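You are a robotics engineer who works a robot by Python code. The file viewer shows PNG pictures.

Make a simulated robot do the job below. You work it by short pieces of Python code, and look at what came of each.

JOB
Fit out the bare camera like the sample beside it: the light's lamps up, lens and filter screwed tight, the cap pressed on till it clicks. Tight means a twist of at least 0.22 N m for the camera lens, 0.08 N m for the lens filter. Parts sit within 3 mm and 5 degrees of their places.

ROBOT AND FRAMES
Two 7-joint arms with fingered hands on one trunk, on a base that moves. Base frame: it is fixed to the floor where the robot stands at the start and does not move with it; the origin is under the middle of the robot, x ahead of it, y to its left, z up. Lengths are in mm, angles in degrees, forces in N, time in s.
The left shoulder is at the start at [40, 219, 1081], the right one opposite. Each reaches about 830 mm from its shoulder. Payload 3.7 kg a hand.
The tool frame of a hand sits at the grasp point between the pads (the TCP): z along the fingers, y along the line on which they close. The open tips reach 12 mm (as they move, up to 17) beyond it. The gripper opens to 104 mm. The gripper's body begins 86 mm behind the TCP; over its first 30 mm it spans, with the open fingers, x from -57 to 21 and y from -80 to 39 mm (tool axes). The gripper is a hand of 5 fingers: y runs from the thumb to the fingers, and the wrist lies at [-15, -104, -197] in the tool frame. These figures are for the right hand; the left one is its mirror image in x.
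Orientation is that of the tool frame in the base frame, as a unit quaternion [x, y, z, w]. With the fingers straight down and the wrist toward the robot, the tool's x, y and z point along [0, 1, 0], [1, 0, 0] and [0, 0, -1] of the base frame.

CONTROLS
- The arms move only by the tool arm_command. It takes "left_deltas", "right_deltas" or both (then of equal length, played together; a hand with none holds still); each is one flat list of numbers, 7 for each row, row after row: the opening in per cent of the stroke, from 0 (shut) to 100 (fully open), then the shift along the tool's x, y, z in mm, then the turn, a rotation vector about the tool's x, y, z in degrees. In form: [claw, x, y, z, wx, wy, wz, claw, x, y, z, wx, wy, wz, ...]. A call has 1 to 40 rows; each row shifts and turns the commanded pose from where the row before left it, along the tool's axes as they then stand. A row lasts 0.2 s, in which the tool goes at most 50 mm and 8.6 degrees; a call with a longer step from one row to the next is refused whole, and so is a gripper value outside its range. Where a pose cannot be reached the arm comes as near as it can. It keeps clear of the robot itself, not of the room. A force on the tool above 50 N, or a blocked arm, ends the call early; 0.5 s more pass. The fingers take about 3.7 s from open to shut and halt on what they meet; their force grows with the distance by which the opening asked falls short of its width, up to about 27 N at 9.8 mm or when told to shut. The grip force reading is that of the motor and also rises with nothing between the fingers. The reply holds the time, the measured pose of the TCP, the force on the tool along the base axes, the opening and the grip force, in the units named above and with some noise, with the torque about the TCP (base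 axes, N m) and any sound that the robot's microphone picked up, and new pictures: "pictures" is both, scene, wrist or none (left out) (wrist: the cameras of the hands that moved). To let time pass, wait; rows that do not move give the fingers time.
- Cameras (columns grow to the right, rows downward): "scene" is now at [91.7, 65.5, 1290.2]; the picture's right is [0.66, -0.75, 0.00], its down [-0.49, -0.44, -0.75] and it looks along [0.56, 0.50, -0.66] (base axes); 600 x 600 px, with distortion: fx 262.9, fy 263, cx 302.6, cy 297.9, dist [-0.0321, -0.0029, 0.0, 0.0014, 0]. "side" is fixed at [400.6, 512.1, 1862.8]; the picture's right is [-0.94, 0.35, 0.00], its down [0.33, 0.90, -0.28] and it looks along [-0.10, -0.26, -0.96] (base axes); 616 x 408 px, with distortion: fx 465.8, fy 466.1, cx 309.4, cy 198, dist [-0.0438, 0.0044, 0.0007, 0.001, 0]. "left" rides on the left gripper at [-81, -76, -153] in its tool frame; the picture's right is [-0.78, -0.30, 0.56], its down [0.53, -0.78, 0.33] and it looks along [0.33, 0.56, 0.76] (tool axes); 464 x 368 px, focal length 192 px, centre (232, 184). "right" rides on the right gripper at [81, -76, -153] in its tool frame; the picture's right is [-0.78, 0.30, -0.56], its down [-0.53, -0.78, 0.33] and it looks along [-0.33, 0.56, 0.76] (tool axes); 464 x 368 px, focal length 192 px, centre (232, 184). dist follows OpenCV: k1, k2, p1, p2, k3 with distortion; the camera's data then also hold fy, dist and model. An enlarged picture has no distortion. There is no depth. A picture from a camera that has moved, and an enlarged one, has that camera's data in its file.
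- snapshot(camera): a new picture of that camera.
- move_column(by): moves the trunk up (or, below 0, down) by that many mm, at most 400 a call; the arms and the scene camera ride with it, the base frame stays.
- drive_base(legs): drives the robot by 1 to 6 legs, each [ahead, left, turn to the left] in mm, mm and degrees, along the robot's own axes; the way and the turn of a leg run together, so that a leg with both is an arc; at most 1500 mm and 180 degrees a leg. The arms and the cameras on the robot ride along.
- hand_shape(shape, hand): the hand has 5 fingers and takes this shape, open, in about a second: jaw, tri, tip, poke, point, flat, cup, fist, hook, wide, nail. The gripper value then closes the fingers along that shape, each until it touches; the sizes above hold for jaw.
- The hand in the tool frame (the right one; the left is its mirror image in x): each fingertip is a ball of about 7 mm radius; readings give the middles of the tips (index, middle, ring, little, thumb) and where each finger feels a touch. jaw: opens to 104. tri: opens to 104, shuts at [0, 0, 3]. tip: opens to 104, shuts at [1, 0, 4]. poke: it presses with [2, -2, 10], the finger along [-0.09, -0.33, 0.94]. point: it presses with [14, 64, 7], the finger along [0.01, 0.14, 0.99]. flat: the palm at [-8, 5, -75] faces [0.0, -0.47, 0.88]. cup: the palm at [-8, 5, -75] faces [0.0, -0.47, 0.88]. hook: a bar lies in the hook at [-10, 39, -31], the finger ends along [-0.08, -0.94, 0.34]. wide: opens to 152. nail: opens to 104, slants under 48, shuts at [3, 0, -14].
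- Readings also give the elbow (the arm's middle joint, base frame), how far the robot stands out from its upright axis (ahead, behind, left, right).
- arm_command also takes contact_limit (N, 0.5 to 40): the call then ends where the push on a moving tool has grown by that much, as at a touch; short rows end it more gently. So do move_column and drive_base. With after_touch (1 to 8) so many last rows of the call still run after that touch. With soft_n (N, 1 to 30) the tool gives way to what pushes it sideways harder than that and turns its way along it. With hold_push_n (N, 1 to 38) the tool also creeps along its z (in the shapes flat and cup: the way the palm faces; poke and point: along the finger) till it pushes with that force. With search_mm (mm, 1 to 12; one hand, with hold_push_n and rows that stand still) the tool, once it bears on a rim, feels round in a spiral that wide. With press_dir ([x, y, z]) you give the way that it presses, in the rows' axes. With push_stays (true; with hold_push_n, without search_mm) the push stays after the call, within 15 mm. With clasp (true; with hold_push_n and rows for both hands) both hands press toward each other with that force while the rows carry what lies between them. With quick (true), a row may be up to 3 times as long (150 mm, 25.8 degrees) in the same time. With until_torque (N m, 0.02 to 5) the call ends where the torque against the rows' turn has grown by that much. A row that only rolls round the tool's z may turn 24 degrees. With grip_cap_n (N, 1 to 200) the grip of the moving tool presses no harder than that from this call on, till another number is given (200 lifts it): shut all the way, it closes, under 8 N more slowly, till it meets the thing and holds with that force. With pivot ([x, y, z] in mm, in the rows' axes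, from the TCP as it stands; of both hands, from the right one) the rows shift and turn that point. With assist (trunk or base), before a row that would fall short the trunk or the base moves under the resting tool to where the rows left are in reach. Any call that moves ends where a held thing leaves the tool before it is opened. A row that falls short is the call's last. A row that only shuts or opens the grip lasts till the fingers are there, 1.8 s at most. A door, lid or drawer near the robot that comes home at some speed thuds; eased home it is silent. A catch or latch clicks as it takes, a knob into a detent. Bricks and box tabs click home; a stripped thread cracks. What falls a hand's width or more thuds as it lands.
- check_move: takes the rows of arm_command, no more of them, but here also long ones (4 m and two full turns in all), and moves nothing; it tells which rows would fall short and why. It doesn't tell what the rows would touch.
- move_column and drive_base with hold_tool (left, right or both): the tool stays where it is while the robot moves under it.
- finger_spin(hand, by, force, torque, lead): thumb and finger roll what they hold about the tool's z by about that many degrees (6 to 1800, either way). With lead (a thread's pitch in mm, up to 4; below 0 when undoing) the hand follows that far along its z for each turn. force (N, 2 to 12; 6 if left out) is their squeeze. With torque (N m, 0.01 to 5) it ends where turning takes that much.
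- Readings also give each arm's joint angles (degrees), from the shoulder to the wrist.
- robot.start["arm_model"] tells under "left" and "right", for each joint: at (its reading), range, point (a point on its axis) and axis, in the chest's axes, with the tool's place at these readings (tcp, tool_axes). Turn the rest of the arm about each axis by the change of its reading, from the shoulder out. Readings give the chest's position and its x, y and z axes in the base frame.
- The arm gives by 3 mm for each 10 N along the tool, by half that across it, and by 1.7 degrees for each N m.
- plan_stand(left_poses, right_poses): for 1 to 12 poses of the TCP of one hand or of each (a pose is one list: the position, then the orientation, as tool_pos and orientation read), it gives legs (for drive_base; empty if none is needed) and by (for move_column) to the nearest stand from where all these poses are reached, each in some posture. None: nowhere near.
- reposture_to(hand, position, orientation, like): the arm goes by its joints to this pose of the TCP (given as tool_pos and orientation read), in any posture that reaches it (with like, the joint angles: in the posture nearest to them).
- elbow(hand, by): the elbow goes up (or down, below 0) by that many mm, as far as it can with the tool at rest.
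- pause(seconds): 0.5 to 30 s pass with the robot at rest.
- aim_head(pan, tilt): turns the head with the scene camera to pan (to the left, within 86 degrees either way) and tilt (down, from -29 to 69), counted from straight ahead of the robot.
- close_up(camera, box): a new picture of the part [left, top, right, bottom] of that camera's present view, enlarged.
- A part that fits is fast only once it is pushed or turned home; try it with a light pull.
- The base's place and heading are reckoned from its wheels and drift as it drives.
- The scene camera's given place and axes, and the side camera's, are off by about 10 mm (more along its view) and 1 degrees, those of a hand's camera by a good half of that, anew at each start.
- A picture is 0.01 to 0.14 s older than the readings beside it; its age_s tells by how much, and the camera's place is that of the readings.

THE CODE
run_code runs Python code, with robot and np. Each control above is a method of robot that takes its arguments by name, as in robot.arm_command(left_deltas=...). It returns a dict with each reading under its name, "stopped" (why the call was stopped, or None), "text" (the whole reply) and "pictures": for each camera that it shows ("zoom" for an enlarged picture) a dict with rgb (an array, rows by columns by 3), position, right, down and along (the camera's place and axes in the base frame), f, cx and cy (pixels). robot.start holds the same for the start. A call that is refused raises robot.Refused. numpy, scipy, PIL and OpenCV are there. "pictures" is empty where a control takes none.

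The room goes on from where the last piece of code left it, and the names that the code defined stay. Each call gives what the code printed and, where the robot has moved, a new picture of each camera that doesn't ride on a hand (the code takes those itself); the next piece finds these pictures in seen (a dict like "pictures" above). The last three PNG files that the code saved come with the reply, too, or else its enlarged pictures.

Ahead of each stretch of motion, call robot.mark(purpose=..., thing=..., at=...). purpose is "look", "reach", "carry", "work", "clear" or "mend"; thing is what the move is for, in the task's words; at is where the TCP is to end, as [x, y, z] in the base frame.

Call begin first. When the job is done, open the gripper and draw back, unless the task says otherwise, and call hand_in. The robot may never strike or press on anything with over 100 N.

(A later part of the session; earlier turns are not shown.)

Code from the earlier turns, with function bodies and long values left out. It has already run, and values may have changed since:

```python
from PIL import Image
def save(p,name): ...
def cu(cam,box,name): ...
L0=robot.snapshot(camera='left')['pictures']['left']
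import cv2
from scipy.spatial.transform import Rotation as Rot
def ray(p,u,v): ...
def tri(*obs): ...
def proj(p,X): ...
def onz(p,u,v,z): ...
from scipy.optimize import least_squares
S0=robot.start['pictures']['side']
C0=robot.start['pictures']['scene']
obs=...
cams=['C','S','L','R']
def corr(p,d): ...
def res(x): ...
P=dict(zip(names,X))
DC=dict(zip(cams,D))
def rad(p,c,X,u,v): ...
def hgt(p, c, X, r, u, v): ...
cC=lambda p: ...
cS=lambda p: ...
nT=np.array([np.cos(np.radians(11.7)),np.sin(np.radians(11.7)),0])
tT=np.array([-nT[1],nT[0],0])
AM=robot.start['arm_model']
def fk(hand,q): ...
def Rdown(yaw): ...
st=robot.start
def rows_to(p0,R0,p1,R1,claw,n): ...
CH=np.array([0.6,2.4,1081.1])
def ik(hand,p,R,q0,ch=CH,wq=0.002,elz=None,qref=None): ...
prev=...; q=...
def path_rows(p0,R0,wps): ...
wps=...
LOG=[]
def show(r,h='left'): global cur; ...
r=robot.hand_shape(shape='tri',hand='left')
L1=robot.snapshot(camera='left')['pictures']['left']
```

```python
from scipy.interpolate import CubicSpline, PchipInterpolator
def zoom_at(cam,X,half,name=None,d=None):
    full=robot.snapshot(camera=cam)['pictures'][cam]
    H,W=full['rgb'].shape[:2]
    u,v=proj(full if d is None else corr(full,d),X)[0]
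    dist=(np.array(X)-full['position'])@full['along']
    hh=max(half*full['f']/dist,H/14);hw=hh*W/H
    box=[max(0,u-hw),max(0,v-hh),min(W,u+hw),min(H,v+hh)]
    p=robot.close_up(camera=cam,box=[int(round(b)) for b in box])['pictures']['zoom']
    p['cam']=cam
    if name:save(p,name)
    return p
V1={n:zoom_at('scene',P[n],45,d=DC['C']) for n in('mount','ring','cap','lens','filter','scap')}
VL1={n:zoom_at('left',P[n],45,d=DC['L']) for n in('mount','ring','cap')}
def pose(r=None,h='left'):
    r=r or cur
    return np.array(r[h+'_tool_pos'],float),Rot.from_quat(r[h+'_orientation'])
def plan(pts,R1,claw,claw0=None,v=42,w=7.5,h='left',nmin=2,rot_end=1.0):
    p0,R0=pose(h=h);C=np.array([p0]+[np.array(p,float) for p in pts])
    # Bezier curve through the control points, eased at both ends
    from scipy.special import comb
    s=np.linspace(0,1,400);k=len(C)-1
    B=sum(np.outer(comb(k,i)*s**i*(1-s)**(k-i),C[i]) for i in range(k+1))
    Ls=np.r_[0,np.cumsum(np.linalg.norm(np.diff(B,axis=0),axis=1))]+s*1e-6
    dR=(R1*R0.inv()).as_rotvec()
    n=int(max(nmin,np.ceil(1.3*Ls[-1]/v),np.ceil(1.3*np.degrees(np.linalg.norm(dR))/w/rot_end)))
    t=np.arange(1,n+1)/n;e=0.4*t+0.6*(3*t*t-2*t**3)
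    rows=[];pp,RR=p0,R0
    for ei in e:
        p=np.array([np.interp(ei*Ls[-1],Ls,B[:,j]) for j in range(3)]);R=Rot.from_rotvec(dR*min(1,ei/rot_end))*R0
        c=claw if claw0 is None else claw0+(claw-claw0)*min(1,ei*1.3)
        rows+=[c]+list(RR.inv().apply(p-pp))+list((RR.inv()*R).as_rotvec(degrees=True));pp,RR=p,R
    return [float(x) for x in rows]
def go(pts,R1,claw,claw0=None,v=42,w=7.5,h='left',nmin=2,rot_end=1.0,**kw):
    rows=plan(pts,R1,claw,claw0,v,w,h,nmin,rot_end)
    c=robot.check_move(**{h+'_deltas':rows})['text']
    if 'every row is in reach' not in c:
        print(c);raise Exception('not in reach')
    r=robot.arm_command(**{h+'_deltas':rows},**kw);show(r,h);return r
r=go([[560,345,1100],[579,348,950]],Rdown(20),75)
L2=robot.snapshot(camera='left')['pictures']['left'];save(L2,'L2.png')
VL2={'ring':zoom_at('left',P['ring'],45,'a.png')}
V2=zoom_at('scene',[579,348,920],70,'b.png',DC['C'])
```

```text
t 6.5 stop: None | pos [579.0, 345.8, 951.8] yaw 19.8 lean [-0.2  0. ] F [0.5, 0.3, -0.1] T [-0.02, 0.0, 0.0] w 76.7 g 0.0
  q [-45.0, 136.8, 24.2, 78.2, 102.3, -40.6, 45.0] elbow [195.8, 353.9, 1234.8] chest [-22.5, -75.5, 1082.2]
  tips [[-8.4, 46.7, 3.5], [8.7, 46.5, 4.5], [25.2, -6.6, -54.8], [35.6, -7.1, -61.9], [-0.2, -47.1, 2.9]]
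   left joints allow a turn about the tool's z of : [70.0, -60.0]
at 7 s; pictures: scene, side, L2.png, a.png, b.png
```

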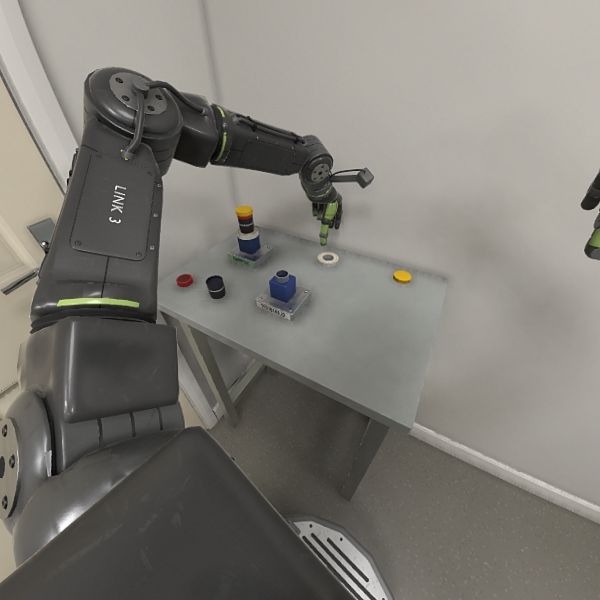

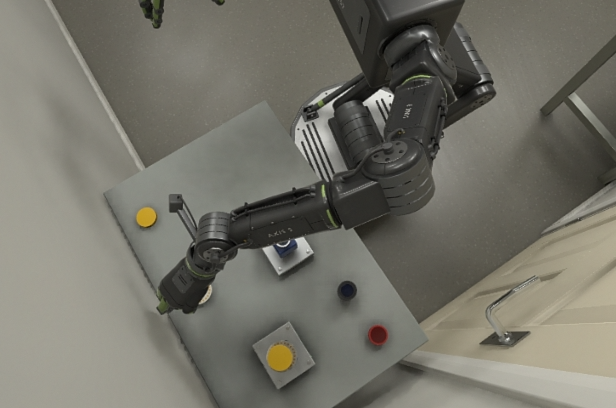

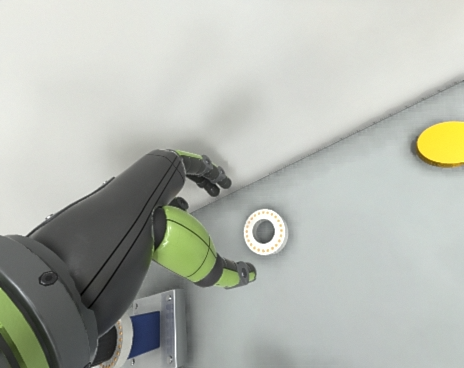

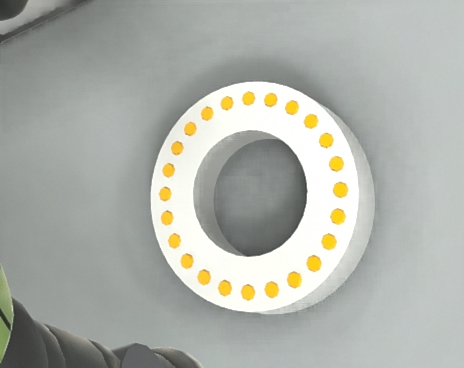

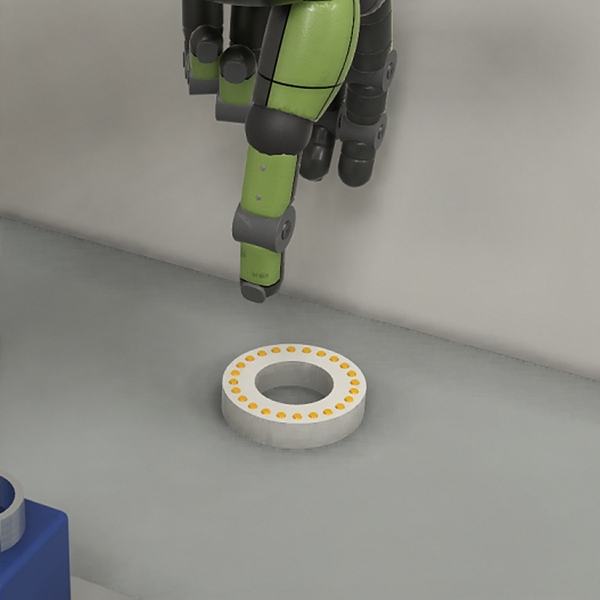

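```python
def tipsW(r=None,h='left'):
    r=r or cur;p,R=pose(r,h);return p+R.apply(np.array(r[h+'_fingertips']))
def overlay(p,d,name,circles=(),balls=(),pts=(),scale=1):
    q=p if d is None else (corr(p,d) if not callable(d) else d(p))
    im=cv2.resize(np.ascontiguousarray(p['rgb']).astype(np.uint8),None,fx=scale,fy=scale,interpolation=cv2.INTER_CUBIC)
    T=lambda uv:(np.array(uv)+.5)*scale-.5
    a=np.linspace(0,2*np.pi,48,endpoint=False)
    for X,rr in circles:
        for u,v in T(proj(q,np.array(X)+rr*np.c_[np.cos(a),np.sin(a),0*a])): cv2.circle(im,(int(u*16),int(v*16)),14,(255,0,255),-1,cv2.LINE_AA,4)
    for X in balls:
        u,v=T(proj(q,X)[0]);rr=7*q['f']/((X-q['position'])@q['along'])*scale
        cv2.circle(im,(int(u*16),int(v*16)),int(rr*16),(255,0,0),1,cv2.LINE_AA,4)
    for u,v in pts:
        u,v=T([u,v]);cv2.circle(im,(int(u*16),int(v*16)),12,(0,255,0),-1,cv2.LINE_AA,4)
    if name:Image.fromarray(im).save(name)
    return im
r2_=cur;tw2=tipsW()
VL2['tips']=zoom_at('left',pose()[0],60)
V2t=zoom_at('scene',pose()[0],40)
overlay(VL2['tips'],DC['L'],'a.png',balls=tw2[[0,1,4]],scale=2)
overlay(V2t,DC['C'],'b.png',balls=tw2,scale=1.5);
```

```text
at 7 s; pictures: a.png, b.png
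```

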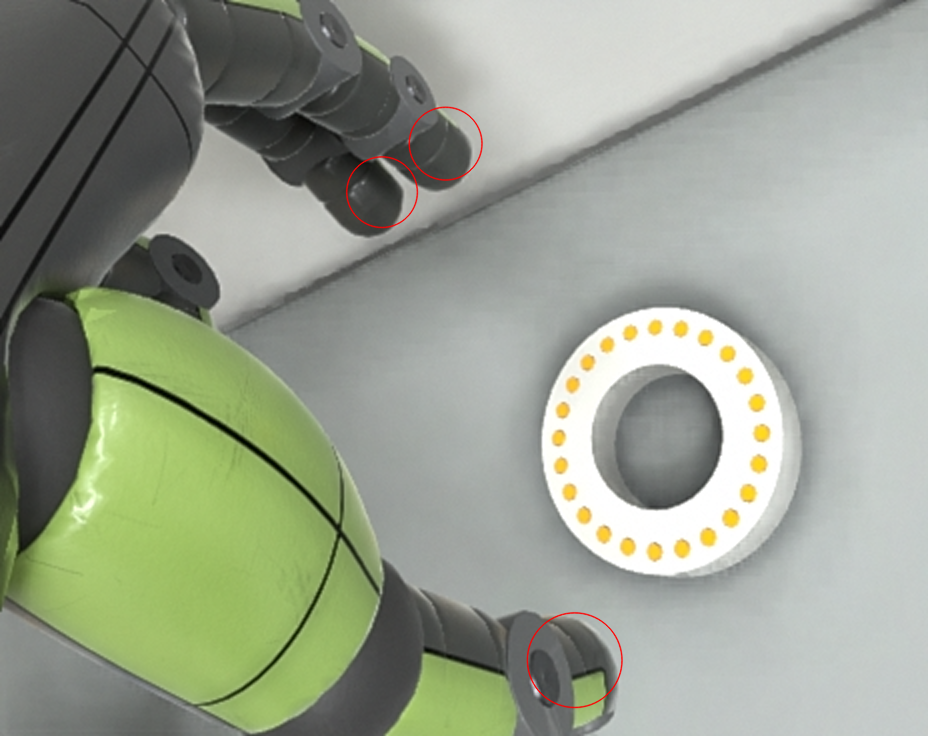

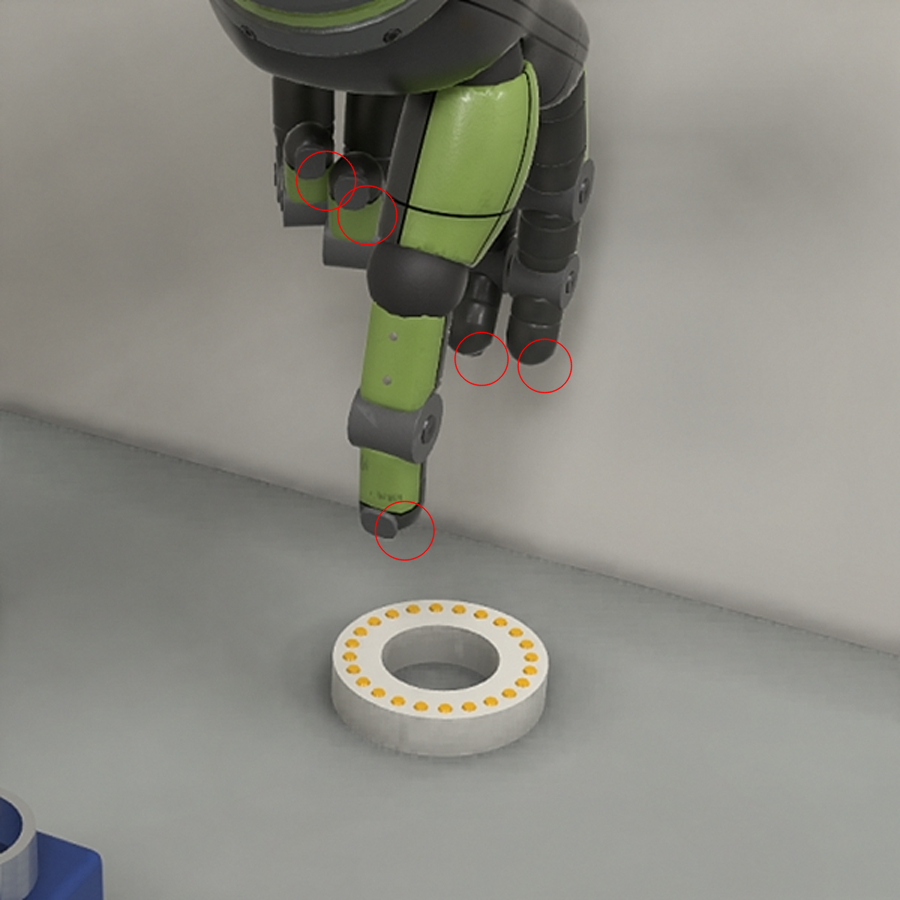

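```python
from scipy.ndimage import map_coordinates, gaussian_filter
def edges(p,q,X,rr,win,arc=None,pol=0,n=90):
    img=gaussian_filter(p['rgb'].astype(float),(0.8,0.8,0));H,W=img.shape[:2]
    a=np.linspace(0,2*np.pi,n,endpoint=False)
    if arc is not None:
        a0=np.arctan2(q['position'][1]-X[1],q['position'][0]-X[0])
        a=np.concatenate([a0+np.radians(np.arange(s,e,3.)) for s,e in arc])
    U=np.c_[np.cos(a),np.sin(a),0*a]
    A=proj(q,X+rr*U);Tn=proj(q,X+rr*np.c_[np.cos(a+.01),np.sin(a+.01),0*a])-A
    N=np.c_[Tn[:,1],-Tn[:,0]];N/=np.linalg.norm(N,axis=1)[:,None]
    N*=np.sign(np.sum(N*(proj(q,X+(rr+.1)*U)-A),1))[:,None]
    s=np.arange(-win,win+.01,.25);out=[]
    for c,nn in zip(A,N):
        pts=c+np.outer(s,nn)
        if pts.min()<1 or pts[:,0].max()>W-2 or pts[:,1].max()>H-2:continue
        v=np.stack([map_coordinates(img[...,k],[pts[:,1],pts[:,0]],order=1) for k in range(3)],1)
        g=gaussian_filter(np.gradient(v,axis=0),(2,0))
        g=np.linalg.norm(g,axis=1) if pol==0 else pol*g.sum(1)
        i=g.argmax()
        if 0<i<len(s)-1:out.append(pts[i])
    return np.array(out)
def fitc(p,q,X,rr,wins=(6,3),arc=None,pol=0,fixr=False):
    X=np.array(X,float)
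    for win in wins:
        E=edges(p,q,X,rr,win,arc,pol)
        B=np.array([onz(q,u,v,X[2])[:2] for u,v in E]);r0=rr
        s=least_squares(lambda x:np.r_[np.linalg.norm(B-x[:2],axis=1)-(r0 if fixr else x[2]),1e-3*(x[2]-r0)],[X[0],X[1],rr],loss='cauchy',f_scale=.15)
        X[:2]=s.x[:2];rr=s.x[2]
    return X,rr,E,float(np.median(np.abs(s.fun)))
def mosaic(ims,name,cols=3,size=400):
    ims=[cv2.resize(i,(size,int(size*i.shape[0]/i.shape[1])),interpolation=cv2.INTER_AREA) for i in ims]
    M=np.zeros((size*((len(ims)+cols-1)//cols),size*cols,3),np.uint8)
    for k,i in enumerate(ims):M[k//cols*size:k//cols*size+i.shape[0],k%cols*size:k%cols*size+size]=i
    Image.fromarray(M).save(name)
RAD={'mount':12.7,'ring':15.85,'cap':21.6,'scap':21.6,'lens':19.3,'filter':16.25}
POL={'mount':1,'ring':1,'cap':0,'scap':0,'lens':0,'filter':1}
OB=[];ims=[]
def addc(n,c,p,stand,uv=None,wins=(14,6,3),key=None,q=None,arc=None):
    q=q or corr(p,DC[c]);X=P[n] if uv is None else onz(q,*uv,P[n][2])
    X,rr,E,e=fitc(p,q,X,RAD[n],wins[:-1],pol=POL[n],fixr=True,arc=arc)
    X,rr,E,e=fitc(p,q,X,RAD[n],wins[-1:],pol=POL[n],arc=arc)
    u,v=proj(q,X)[0];OB.append(dict(n=key or n,c=c,p=p,u=u,v=v,s=rr/np.linalg.norm(X-q['position']),stand=stand))
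    print(n,c,stand,X,round(rr,2),round(e,2));ims.append(overlay(p,lambda _:q,None,circles=[(X,rr)],pts=E))
for n in obs:
    for c,p,u,v in obs[n]:
        if n in('mount','ring','cap','filter','scap'):addc(n,c,p,0,(u,v),(4,3))
        else:OB.append(dict(n=n,c=c,p=p,u=u,v=v,s=None,stand=0))
ims=[]
for n in('mount','ring','cap','filter','scap'):addc(n,'C',V1[n],1)
for n in VL1:addc(n,'L',VL1[n],1)
addc('ring','L',VL2['ring'],1,(249,192),(6,3))
mosaic(ims,'a.png')
```

```text
mount C 0 [378.9 324.6 952.1] 12.66 0.03
mount S 0 [378.9 324.1 952.1] 12.59 0.03
mount L 0 [379.  324.1 952.1] 12.52 0.04
scap C 0 [ 457.   533.3 1012.7] 21.9 0.13
scap S 0 [ 456.3  531.7 1012.7] 21.76 0.1
filter C 0 [264.2 565.9 886.8] 16.46 0.07
filter S 0 [264.  564.4 886.8] 16.26 0.04
ring C 0 [579.5 348.6 883.1] 15.81 0.03
ring S 0 [579.5 348.2 883.1] 15.69 0.02
ring L 0 [580.9 349.  883.1] 15.64 0.05
ring R 0 [579.7 348.2 883.1] 15.78 0.02
cap C 0 [640.6 156.5 880.3] 21.69 0.05
cap S 0 [640.2 156.1 880.3] 21.61 0.01
cap L 0 [641.2 156.8 880.3] 21.72 0.06
cap R 0 [640.9 155.8 880.3] 21.76 0.03
mount C 1 [378.6 324.3 952.1] 12.65 0.01
ring C 1 [579.2 348.4 883.1] 15.79 0.03
cap C 1 [640.4 156.2 880.3] 21.71 0.08
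filter C 1 [263.6 565.5 886.8] 16.51 0.08
scap C 1 [ 456.5  532.9 1012.7] 22.07 0.13
mount L 1 [378.5 322.6 952.1] 12.62 0.03
ring L 1 [580.4 347.5 883.1] 15.74 0.03
cap L 1 [641.1 155.1 880.3] 21.79 0.08
ring L 1 [578.6 344.1 883.1] 15.43 0.02
at 7 s; pictures: a.png
```

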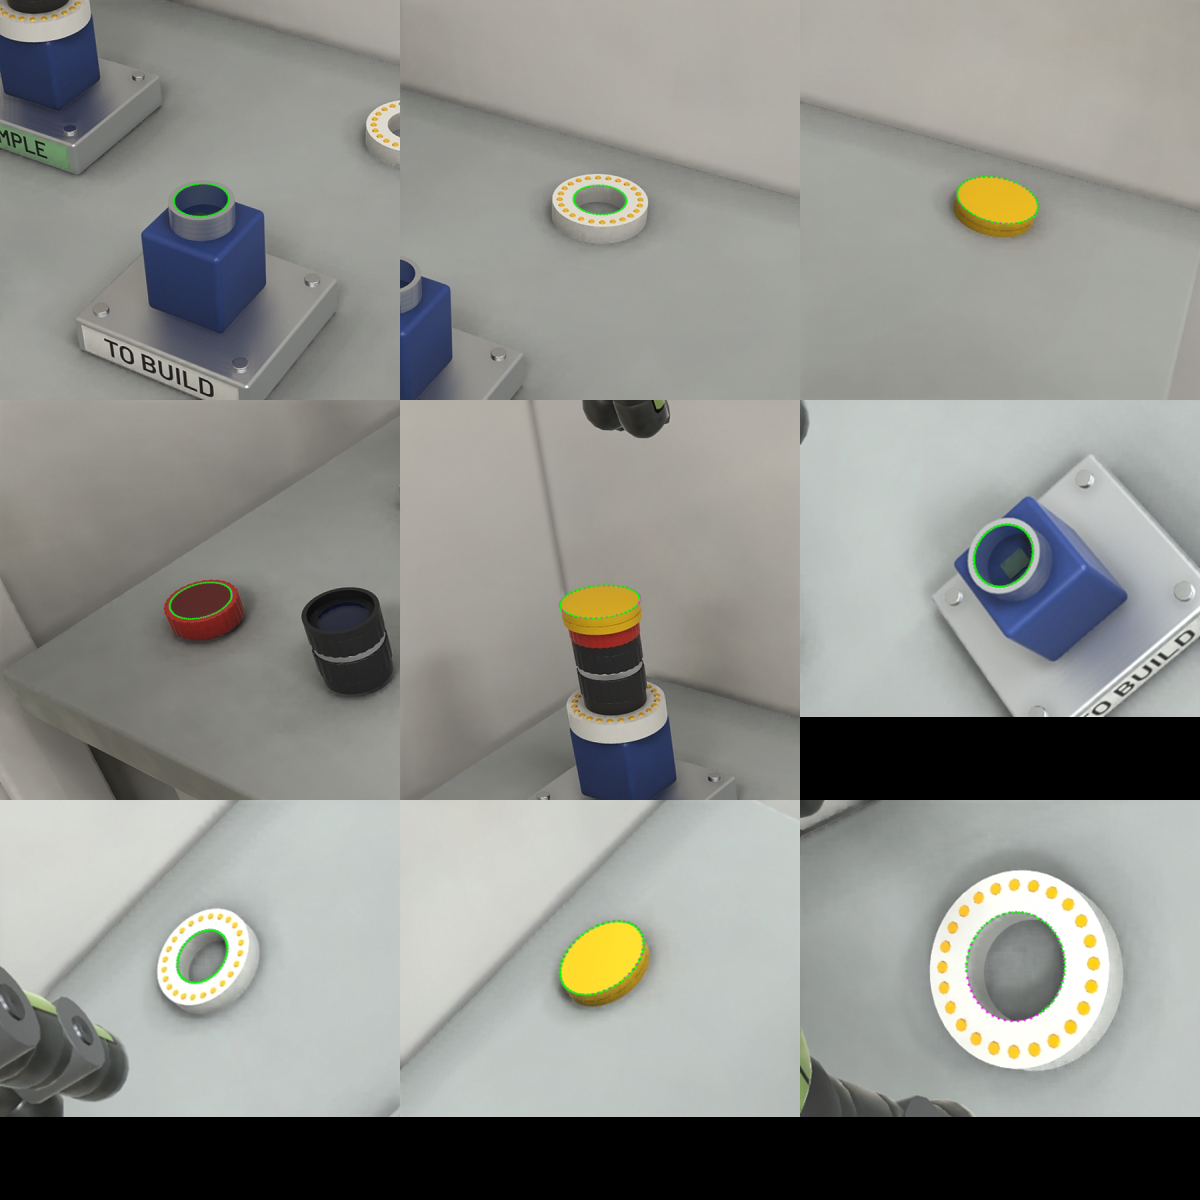

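```python
def corl(p,d,b=None):
    A=np.array([p['right'],p['down'],p['along']]).T
    q=corr(p,np.r_[A@d[:3],A@d[3:]])
    if b is not None:
        R=Rot.from_euler('z',b[2],degrees=True)
        q['position']=R.apply(q['position'])+[b[0],b[1],0]
        for k in('right','down','along'):q[k]=R.apply(q[k])
    return q
FIX=[('L',VL2['tips'],218,77.5,tw2[0],.6),('L',VL2['tips'],184,101,tw2[1],.6),('L',VL2['tips'],284.5,332.5,tw2[4],1.),
     ('C',V2t,354.5,226,tw2[0],.7),('C',V2t,312,219.3,tw2[1],.7),('C',V2t,261.3,334.7,tw2[4],1.)]
addc('ring','C',V2t,1)
EXTRA=[]
def bundle():
    global P,DL,RR_
    names=list(dict.fromkeys(o['n'] for o in OB));rn=list(dict.fromkeys(o['n'] for o in OB if o['s']))
    def res(x):
        D=x[:24].reshape(4,6);b=x[24:27];X=x[27:27+3*len(names)].reshape(-1,3);rr=x[27+3*len(names):];r=[]
        for o in OB:
            q=corl(o['p'],D[cams.index(o['c'])],b if(o['stand']==0 and o['c']!='S')else None);Xi=X[names.index(o['n'])]
            dist=np.linalg.norm(Xi-q['position']);sg=(0.25+dist*0.0004)*(3 if o['n'][0]=='t' else 1)
            r+=list((proj(q,Xi)[0]-[o['u'],o['v']])*dist/q['f']/sg)
            if o['s']:r.append((o['s']*dist-rr[rn.index(o['n'])])/(0.09 if 'cap' not in o['n'] else .2))
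        for c,p,u,v,Xi,sg in FIX:
            q=corl(p,D[cams.index(c)]);r+=list((proj(q,Xi)[0]-[u,v])*np.linalg.norm(Xi-q['position'])/q['f']/sg)
        for i,s in enumerate([1,1,.55,.55]):r+=list(D[i,:3]/(np.array([6,6,10])*s))+list(D[i,3:]/(0.7*s))
        r+=list(b/[1.5,1.5,.15])
        zb=X[[names.index(n) for n in('bA','bB','bC','bD','sA','sB','sC')],2];r+=list((zb-zb.mean())/0.2)
        zb=X[[names.index(n) for n in('tBR','tFL','tFR')],2];r+=list((zb-zb.mean())/1)
        for n,k,val,sg in EXTRA:r.append((X[names.index(n),k]-val)/sg)
        return np.array(r)
    s=least_squares(res,np.r_[np.zeros(27),np.array([P[n] for n in names]).ravel(),[RAD.get(n,15) for n in rn]])
    sd=np.sqrt(np.diag(np.linalg.inv(s.jac.T@s.jac)))
    DL=dict(zip(cams,s.x[:24].reshape(4,6)));P.update(zip(names,s.x[27:27+3*len(names)].reshape(-1,3)));RR_=dict(zip(rn,s.x[27+3*len(names):].round(2)))
    with np.printoptions(precision=2):
        print(s.cost,len(s.fun),DL,s.x[24:27],RR_)
        for i,n in enumerate(names):
            if n[1].islower() or n=='tFL':print(n,P[n],sd[27+3*i:30+3*i])
bundle()
def Q(p):return corl(p,DL[{'scene':'C','side':'S','left':'L','right':'R'}[p['cam']]])
```

```text
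ring C 1 [579.6 348.5 883.1] 15.82 0.04
26.74630050585256 184 {'C': array([-0.3 ,  3.77,  1.42, -0.7 , -0.11,  0.67]), 'S': array([ 2.16, -2.01, -5.24,  0.19,  0.46,  0.66]), 'L': array([-0.33, -4.74, -5.89, -0.12,  0.3 , -0.27]), 'R': array([-2.47,  2.06,  8.95, -0.51, -0.05,  0.07])} [-0.25 -0.63  0.03] {'mount': np.float64(12.74), 'scap': np.float64(22.1), 'filter': np.float64(16.55), 'ring': np.float64(15.92), 'cap': np.float64(21.94)}
mount [378.84 321.1  945.71] [0.88 0.76 1.1 ]
scap [ 457.46  531.14 1006.26] [1.03 1.04 0.99]
lens [290.54 459.73 909.65] [1.03 1.06 1.36]
filter [262.73 564.13 880.06] [1.22 1.33 1.35]
ring [581.57 345.37 875.04] [0.69 0.67 0.82]
cap [642.95 150.99 872.02] [1.26 0.79 1.17]
tFL [167.74 612.66 861.61] [1.78 2.26 1.9 ]
at 7 s; pictures: none, as the robot has not moved
```

```python
robot.mark(purpose='reach',thing='ring light',at=[581.6,345.4,875.3])
r=go([[581.6,345.4,920],[581.6,345.4,875.3]],Rdown(20),70,v=22)
VL3=zoom_at('left',pose()[0],55);V3=zoom_at('scene',pose()[0],40)
overlay(VL3,Q,'a.png',balls=tipsW()[[0,1,4]],circles=[(P['ring'],15.9)],scale=2)
overlay(V3,Q,'b.png',balls=tipsW()[[0,1,4]],circles=[(P['ring'],15.9)],scale=1.5);
```

```text
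t 8.0 stop: None | pos [582.6, 344.9, 883.3] yaw 20.1 lean [ 0.2 -0.3] F [1.2, 1.5, 13.5] T [-0.27, 0.63, -0.03] w 73.3 g 0.1
  q [-52.5, 137.5, 21.8, 78.8, 96.2, -31.8, 53.3] elbow [216.4, 348.8, 1212.6] chest [-22.9, -77.4, 1080.4]
  tips [[-8.6, 43.5, 4.3], [9.6, 42.2, 4.2], [25.2, -6.6, -54.8], [35.6, -7.1, -61.9], [1.0, -46.0, 2.8]]
   left_touch : [None, None, None, None, [-2.4, -49.9, 10.3]]
   left joints allow a turn about the tool's z of : [50.0, -50.0]
at 8 s; pictures: scene, side, a.png, b.png
```

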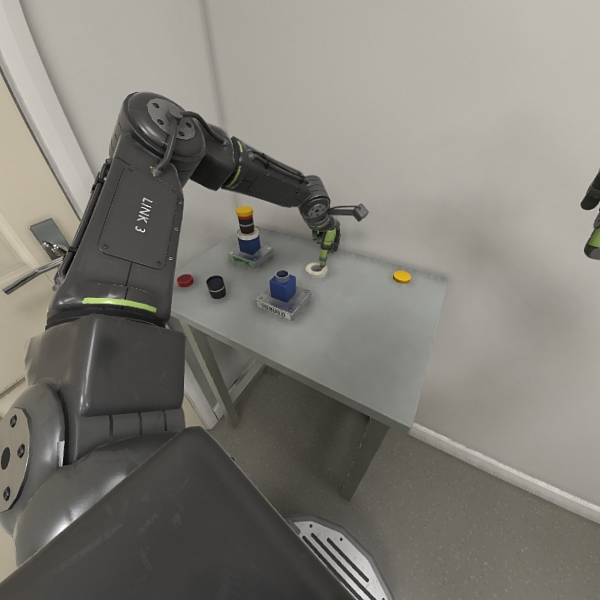

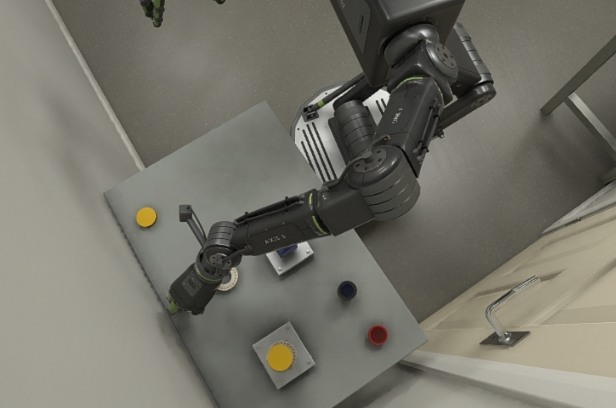

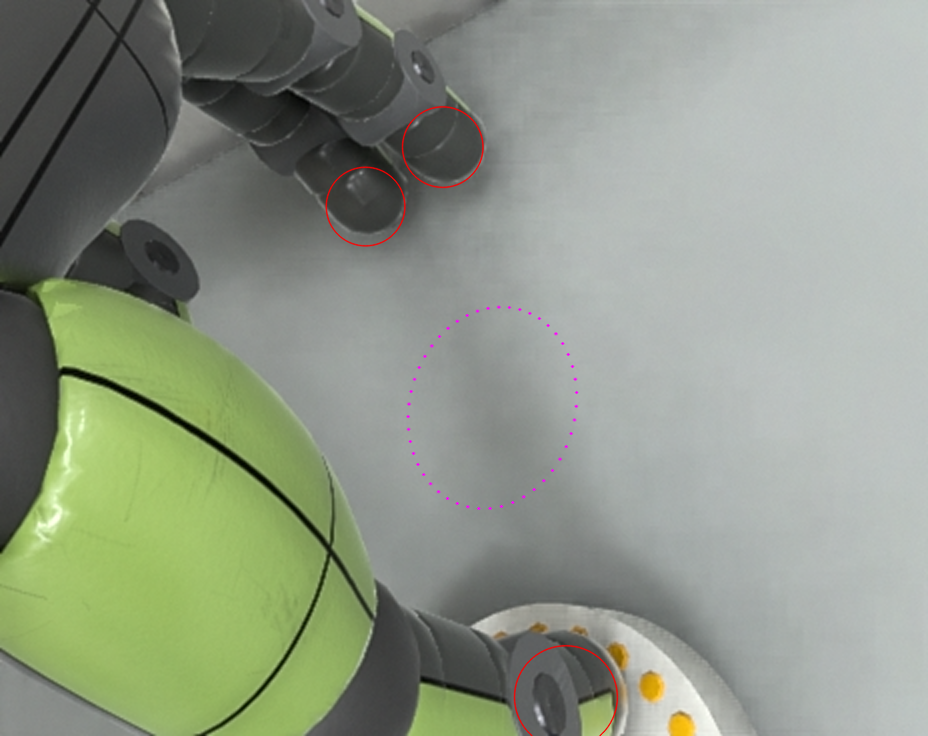

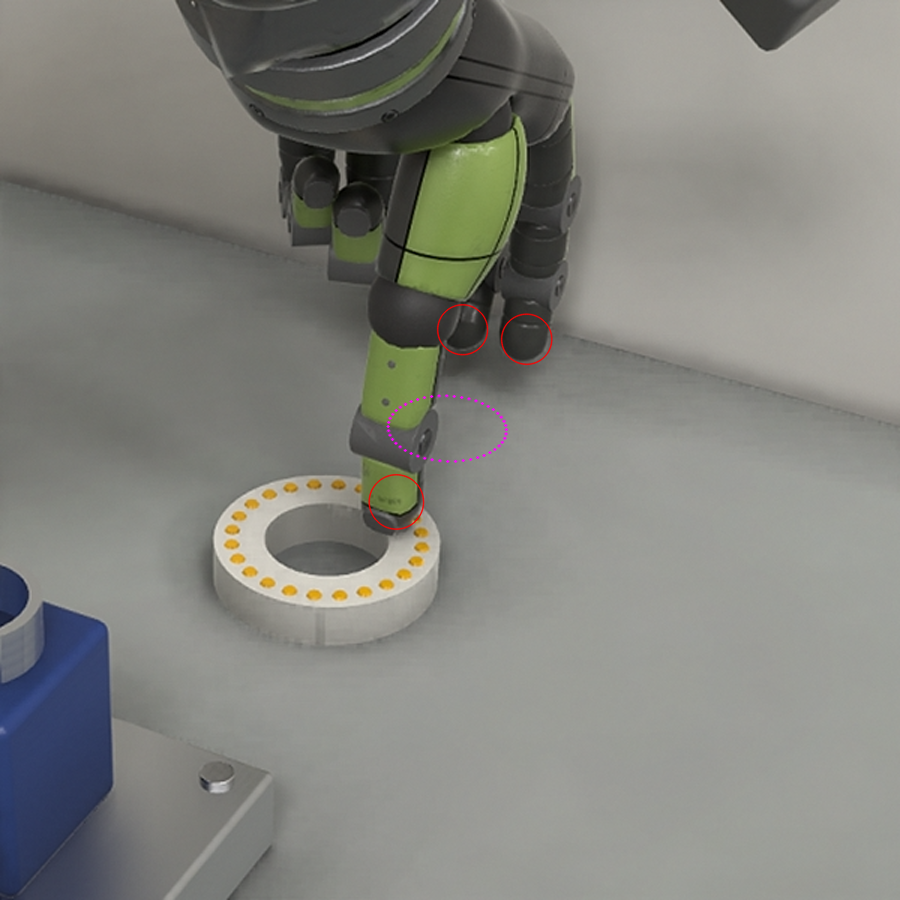

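```python
r3_=cur
X,rr,E,e=fitc(V3,Q(V3),onz(Q(V3),327/1.5,540/1.5,875),15.9,(5,3),pol=1);print(X,rr,e)
VL3b=zoom_at('left',X,45,'a.png')
Xl,rr,E,e=fitc(VL3b,Q(VL3b),X,15.9,(10,4),pol=1);print(Xl,rr,e)
overlay(VL3b,Q,'a.png',circles=[(Xl,rr)],pts=E,scale=2)
ims=[]
for n in('mount','cap','lens','filter','scap'):
    p=zoom_at('scene',P[n],45,d=DC['C']);ims.append(overlay(p,Q,None,circles=[(P[n],RAD[n])]))
mosaic(ims,'b.png')
```

```text
[520.7 338.  875. ] 15.903472851987209 0.023225244804761402
[520.8 336.6 875. ] 14.660568354832876 0.22438213910524674
at 8 s; pictures: a.png, b.png
```

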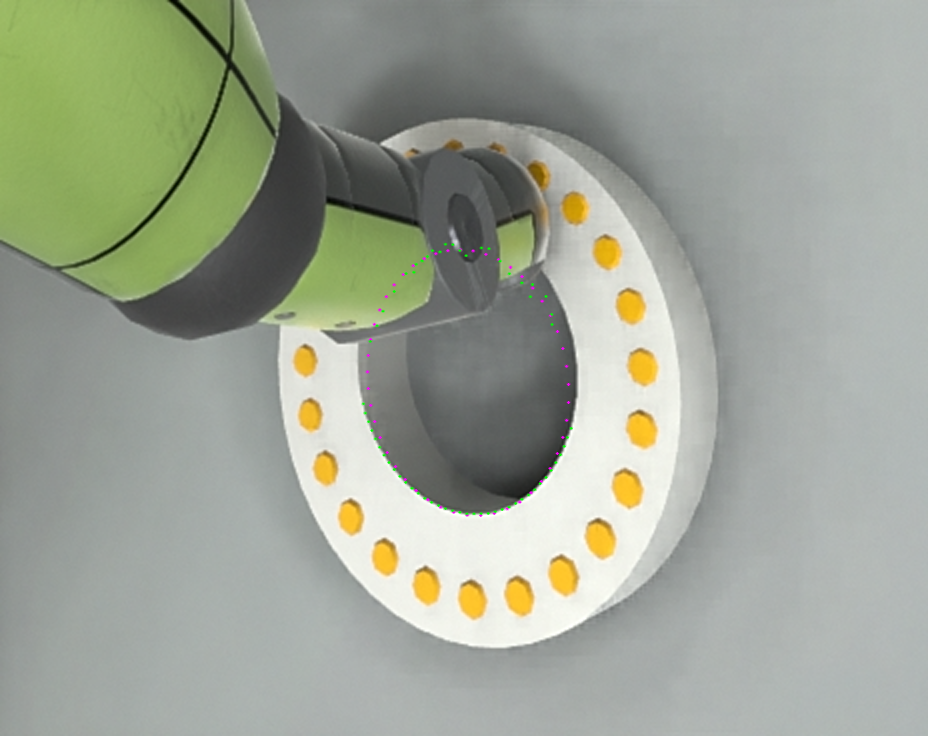

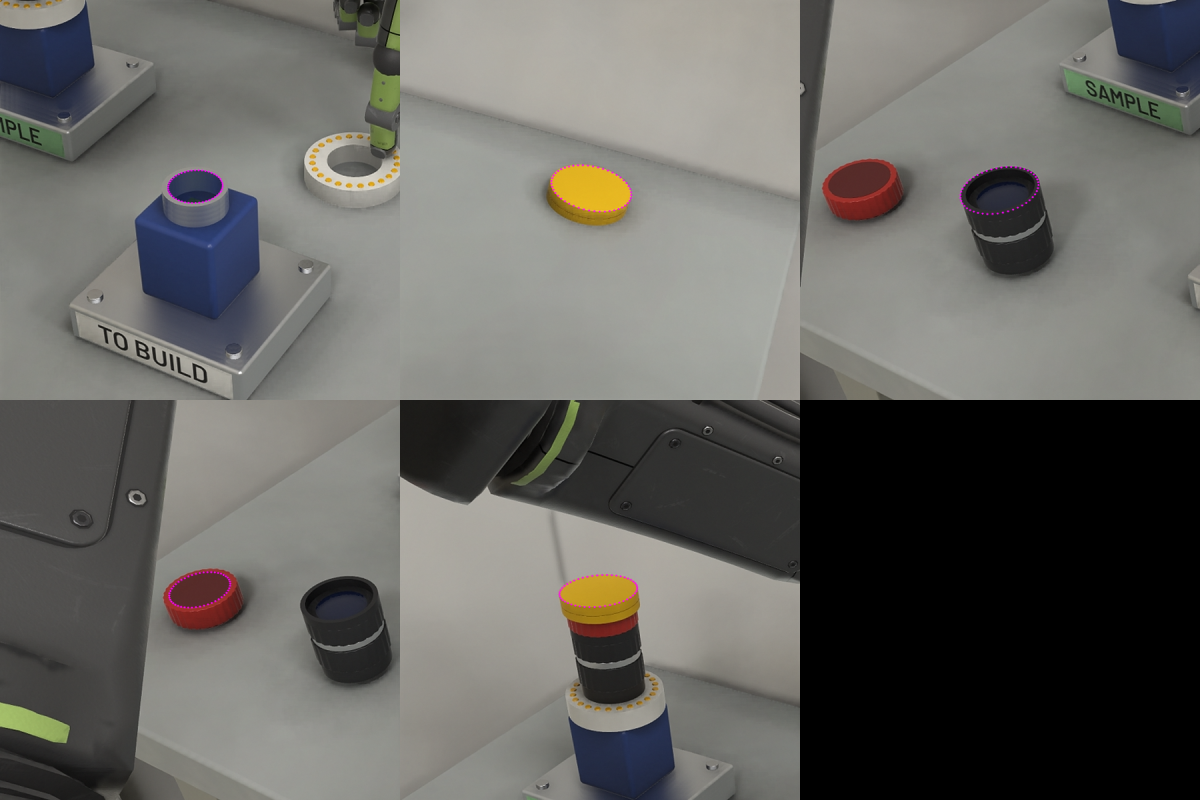

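```python
P['ring2']=np.array([520.7,338,875.]);RAD['ring2']=15.9;POL['ring2']=1
robot.mark(purpose='mend',thing='ring light',at=[520.7,338,875])
r=go([[582.6,344.9,925],[575,344,920],[520.7,338,925],[520.7,338,900]],Rdown(20),70,v=25)
V4=zoom_at('scene',pose()[0],40);VL4=zoom_at('left',P['ring2'],45)
X,rr,E,e=fitc(VL4,Q(VL4),P['ring2'],15.9,(10,4),pol=1);print(X,rr,e)
overlay(VL4,Q,'a.png',balls=tipsW()[[0,1,4]],circles=[(P['ring2'],15.9)],pts=E,scale=2);
```

```text
t 9.5 stop: None | pos [520.6, 336.5, 890.1] yaw 19.8 lean [-0.1  0.1] F [0.2, -0.2, -0.6] T [-0.02, 0.05, -0.01] w 72.7 g 0.1
  q [-40.0, 130.2, 16.6, 97.0, 80.3, -36.1, 66.6] elbow [163.9, 383.2, 1231.2] chest [-22.4, -75.1, 1079.9]
  tips [[-8.6, 43.5, 4.3], [9.6, 42.2, 4.2], [25.2, -6.6, -54.8], [35.6, -7.1, -61.9], [0.5, -44.9, 3.1]]
   left joints allow a turn about the tool's z of : [90.0, -90.0]
[520.6 336.  875. ] 16.165318047698634 0.3265610041225102
at 9 s; pictures: scene, side, a.png
```

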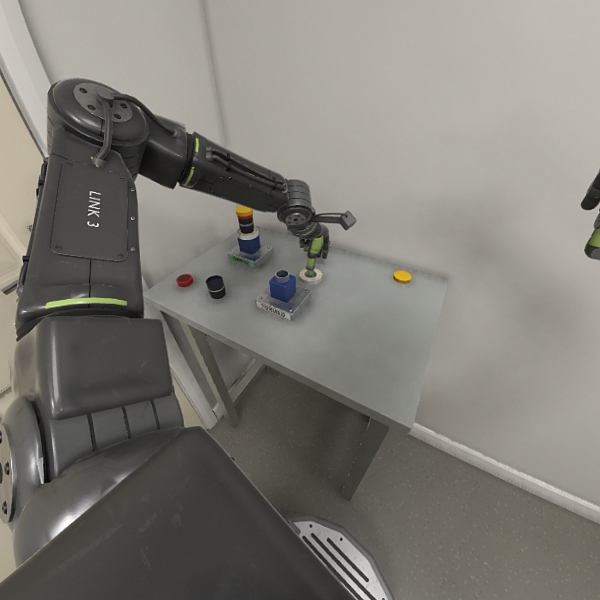

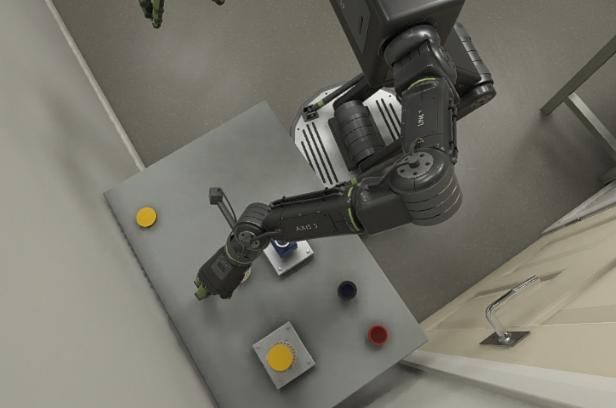

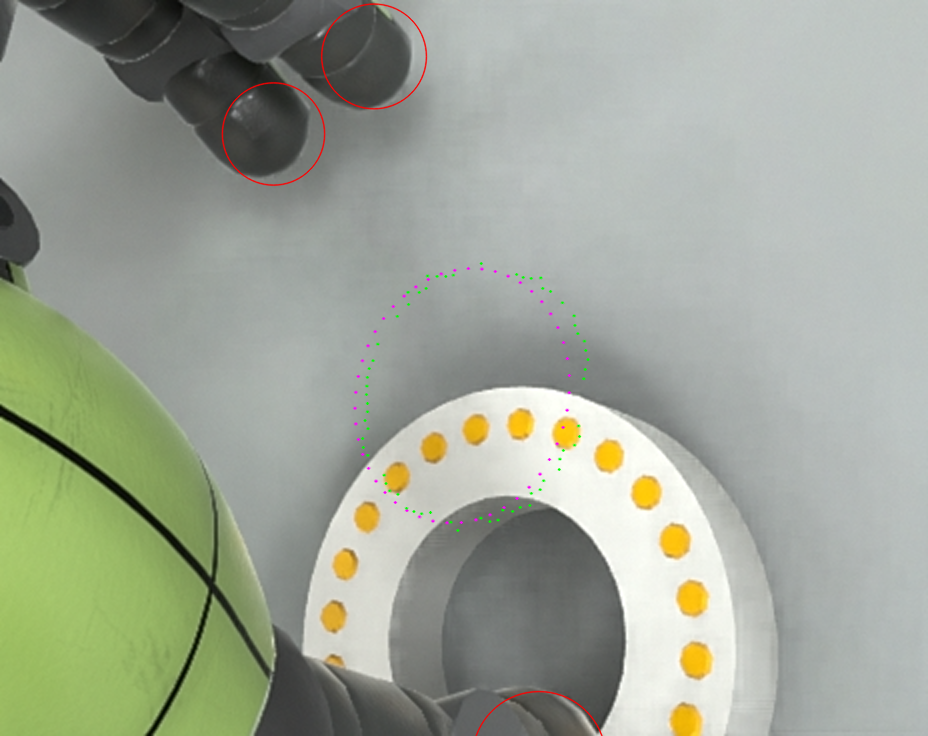

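```python
r4_=cur
Xg=onz(Q(VL4),508/2,640/2,875)
VL4=zoom_at('left',Xg,45)
X,rr,E,e=fitc(VL4,Q(VL4),Xg,15.9,(8,4),pol=1,fixr=True);print(X,rr,e)
overlay(VL4,Q,'a.png',balls=tipsW()[[0,1,4]],circles=[(X,15.9)],pts=E,scale=2);
X,rr,E,e=fitc(V4,Q(V4),X,15.9,(8,4),pol=1,fixr=True);print(X,rr,e)
overlay(V4,Q,'b.png',balls=tipsW()[[0,1,4]],circles=[(X,15.9),(P['mount'],12.7)],pts=E,scale=1.5);
for i in range(4):
    r=robot.snapshot(camera='left');p=r['pictures']['left'];print(list(r.keys()),p['position'],np.round(p['along'],4).tolist())
def camtool(p,r):
    t,R=pose(r);return R.inv().apply(p['position']-t),R.inv().apply(p['along']).round(4).tolist()
for p,r in((L0,st),(L2,r2_),(VL3,r3_),(VL3b,r3_),(VL4,r4_)):print(camtool(p,r))
```

```text
[491.5 332.8 875. ] 15.9 0.07381251020051938
[490.2 333.6 875. ] 15.9 0.010618160332942495
['stopped', 'text', 'taken', 'pictures'] [ 475.2  234.4 1043. ] [0.4065, 0.5062, -0.7606]
['stopped', 'text', 'taken', 'pictures'] [ 475.2  234.4 1043. ] [0.4065, 0.5062, -0.7606]
['stopped', 'text', 'taken', 'pictures'] [ 475.2  234.4 1043. ] [0.4065, 0.5062, -0.7606]
['stopped', 'text', 'taken', 'pictures'] [ 475.2  234.4 1043. ] [0.4065, 0.5062, -0.7606]
(array([ -81.3,  -77. , -154. ]), [0.3344, 0.5554, 0.7613])
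(array([ -80.8,  -76.3, -150.5]), [0.3353, 0.5553, 0.761])
(array([ -82. ,  -77.1, -152.9]), [0.3328, 0.5525, 0.7642])
(array([ -82. ,  -77.1, -152.9]), [0.3328, 0.5525, 0.7642])
(array([ -80.4,  -77.5, -152.9]), [0.3374, 0.5548, 0.7605])
at 9 s; pictures: a.png, b.png
```

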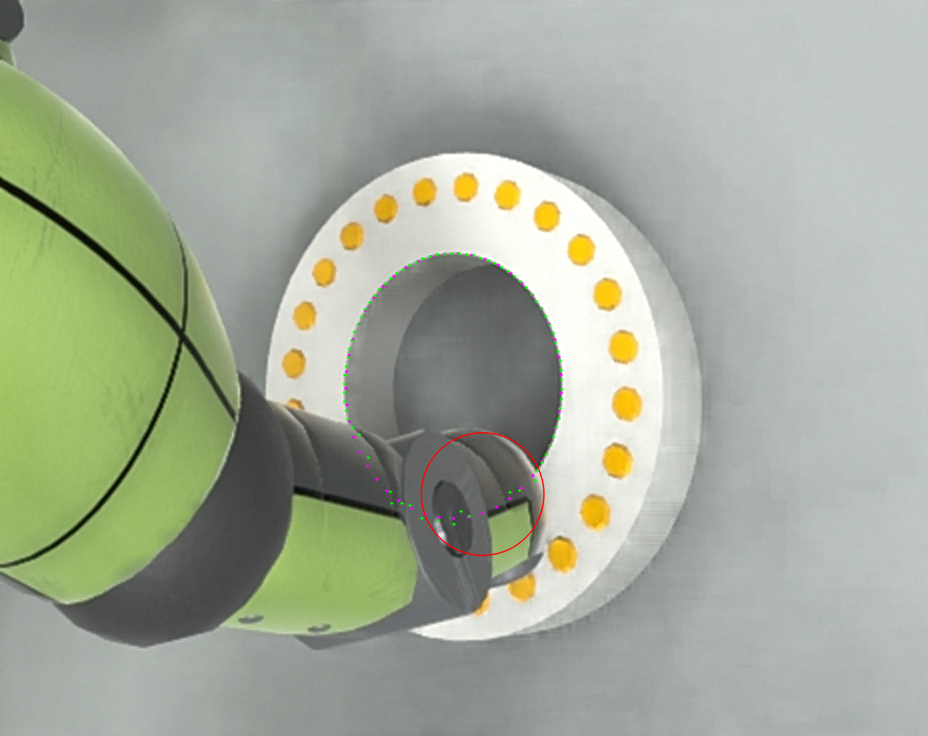

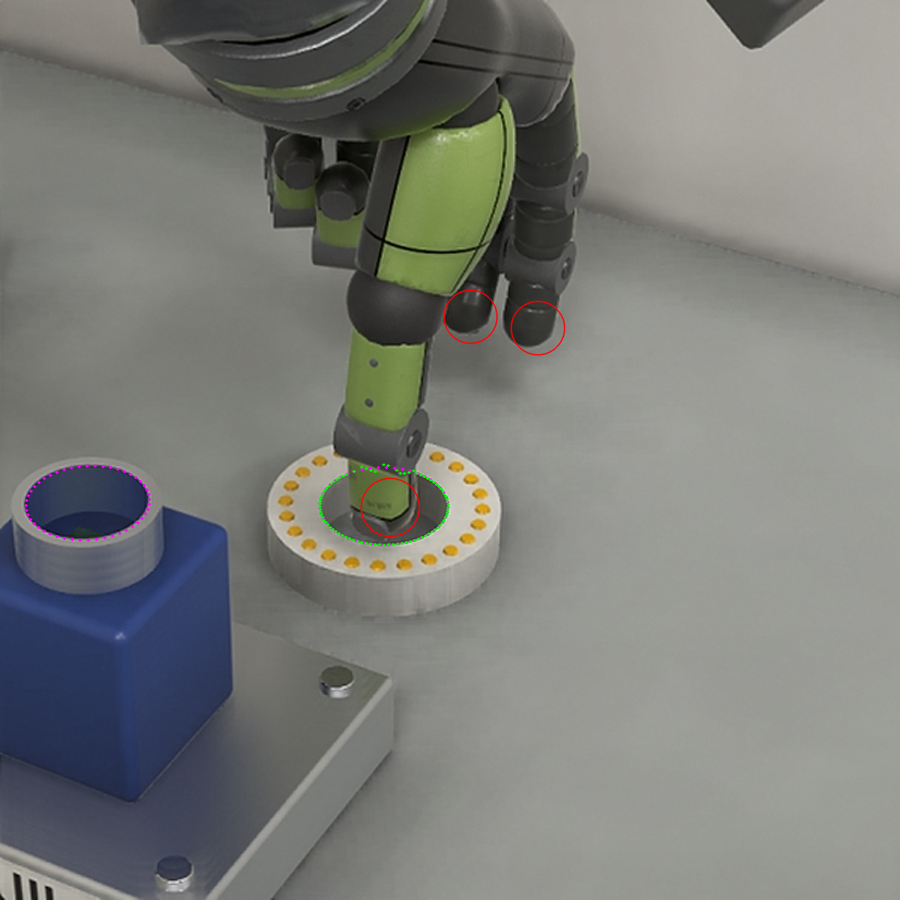

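```python
CT=np.array([-81.1,-76.4,-152.9])
AT=Rot.from_matrix(np.array([[-0.7758,-0.2965,0.5570],[0.5352,-0.7768,0.3318],[0.3343,0.5555,0.7613]]).T)
def tool_from(p):
    R=Rot.from_matrix(np.array([p['right'],p['down'],p['along']]).T)*AT.inv()
    return p['position']-R.apply(CT),R
def pose(r=None,h='left'):
    if h!='left':return np.array(cur[h+'_tool_pos'],float),Rot.from_quat(cur[h+'_orientation'])
    return tool_from(robot.snapshot(camera='left')['pictures']['left'])
def yawof(R):
    M=R.as_matrix();return np.degrees(np.arctan2(M[1,1],M[0,1]))
def pp():
    p,R=pose();print('  TCP',p.round(2).tolist(),'yaw %.2f'%yawof(R),'lean',np.degrees(R.as_matrix()[:2,2]).round(2).tolist())
t,R=tool_from(L2);tw2=t+R.apply(np.array(r2_['left_fingertips']))
FIX=[(c,p,u,v,tw2[i],sg) for (c,p,u,v,_,sg),i in zip(FIX,[0,1,4,0,1,4])]
P['ring3']=np.array([490.8,333.2,875.]);RAD['ring3']=15.9;POL['ring3']=1
addc('ring3','L',VL4,1,q=Q(VL4),wins=(8,4,3));addc('ring3','C',V4,1,q=Q(V4),wins=(6,4,3));addc('mount','C',V4,1,q=Q(V4),wins=(6,4,3))
bundle()
tg=P['ring3']
robot.mark(purpose='mend',thing='ring light',at=[float(x) for x in tg])
go([[510,335,902],[tg[0],tg[1],895]],Rdown(32),70,v=20);pp()
VL5=zoom_at('left',tg,45)
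X,rr,E,e=fitc(VL5,Q(VL5),tg,15.9,(10,4),pol=1);print(X,rr,e)
overlay(VL5,Q,'a.png',balls=tipsW()[[0,1,4]],circles=[(tg,15.9)],pts=E,scale=2)
if e<0.08 and np.linalg.norm(X-tg)<2:
    go([[X[0],X[1],tg[2]+0.3]],Rdown(32),70,v=6,contact_limit=4);pp()
    VL6=zoom_at('left',tg,55);overlay(VL6,Q,'b.png',balls=tipsW()[[0,1,4]],circles=[(tg,15.9)],scale=2)
```

```text
ring3 L 1 [491.4 332.8 875. ] 16.0 0.03
ring3 C 1 [490.2 333.6 875. ] 15.91 0.02
mount C 1 [378.9 321.6 945.7] 12.72 0.04
29.009121920784334 193 {'C': array([-0.17,  5.19,  3.02, -0.73, -0.13,  0.6 ]), 'S': array([ 3.02, -0.96, -2.9 ,  0.2 ,  0.41,  0.62]), 'L': array([ 0.31, -3.58, -3.74, -0.11,  0.36, -0.36]), 'R': array([-3.37,  2.1 , 10.62, -0.51, -0.07, -0.02])} [-0.4  -0.59  0.03] {'mount': np.float64(12.74), 'scap': np.float64(22.11), 'filter': np.float64(16.56), 'ring': np.float64(15.91), 'cap': np.float64(21.95), 'ring3': np.float64(16.0)}
mount [378.82 321.36 943.35] [0.85 0.75 1.05]
scap [ 457.23  531.44 1003.68] [1.01 1.03 0.96]
lens [290.41 459.86 907.07] [0.98 1.05 1.33]
filter [262.49 564.19 877.36] [1.17 1.32 1.31]
ring [581.5  345.69 872.68] [0.68 0.66 0.81]
cap [643.18 151.31 869.77] [1.24 0.77 1.17]
tFL [167.42 612.5  859.11] [1.72 2.25 1.88]
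ring3 [491.21 333.96 871.78] [0.66 0.77 0.99]
t 10.6 stop: None | pos [489.8, 335.5, 895.7] yaw 32.3 lean [0.4 0.2] F [0.1, 0.3, 0.0] T [-0.03, -0.03, -0.01] w 72.7 g 0.0
  q [-35.4, 130.9, 14.2, 104.7, 73.3, -45.0, 86.3] elbow [153.2, 377.3, 1241.5] chest [-22.6, -75.1, 1079.9]
  tips [[-8.6, 43.5, 4.3], [9.6, 42.2, 4.2], [25.2, -6.6, -54.8], [35.6, -7.1, -61.9], [0.5, -44.9, 3.1]]
   left joints allow a turn about the tool's z of : [120.0, -100.0]
  TCP [491.78, 334.58, 896.21] yaw 32.23 lean [0.34, 0.2]
[492.3 333.3 871.8] 16.093365112988305 0.029115706494202698
t 12.3 stop: None | pos [491.3, 334.0, 872.5] yaw 32.2 lean [-0.1 -0.1] F [-0.6, 0.5, 0.3] T [-0.02, -0.07, -0.06] w 72.9 g 0.1
  q [-39.4, 131.0, 14.7, 104.2, 70.1, -43.5, 89.4] elbow [164.0, 377.5, 1229.6] chest [-22.7, -75.3, 1079.9]
  tips [[-8.6, 43.5, 4.3], [9.6, 42.2, 4.2], [25.2, -6.6, -54.8], [35.6, -7.1, -61.9], [0.5, -44.9, 3.1]]
   left_touch : [None, [12.2, 42.8, 12.9], None, None, None]
   left joints allow a turn about the tool's z of : [30.0, -90.0]
  TCP [492.65, 333.22, 870.69] yaw 32.25 lean [-0.03, -0.05]
at 12 s; pictures: scene, side, a.png, b.png
```

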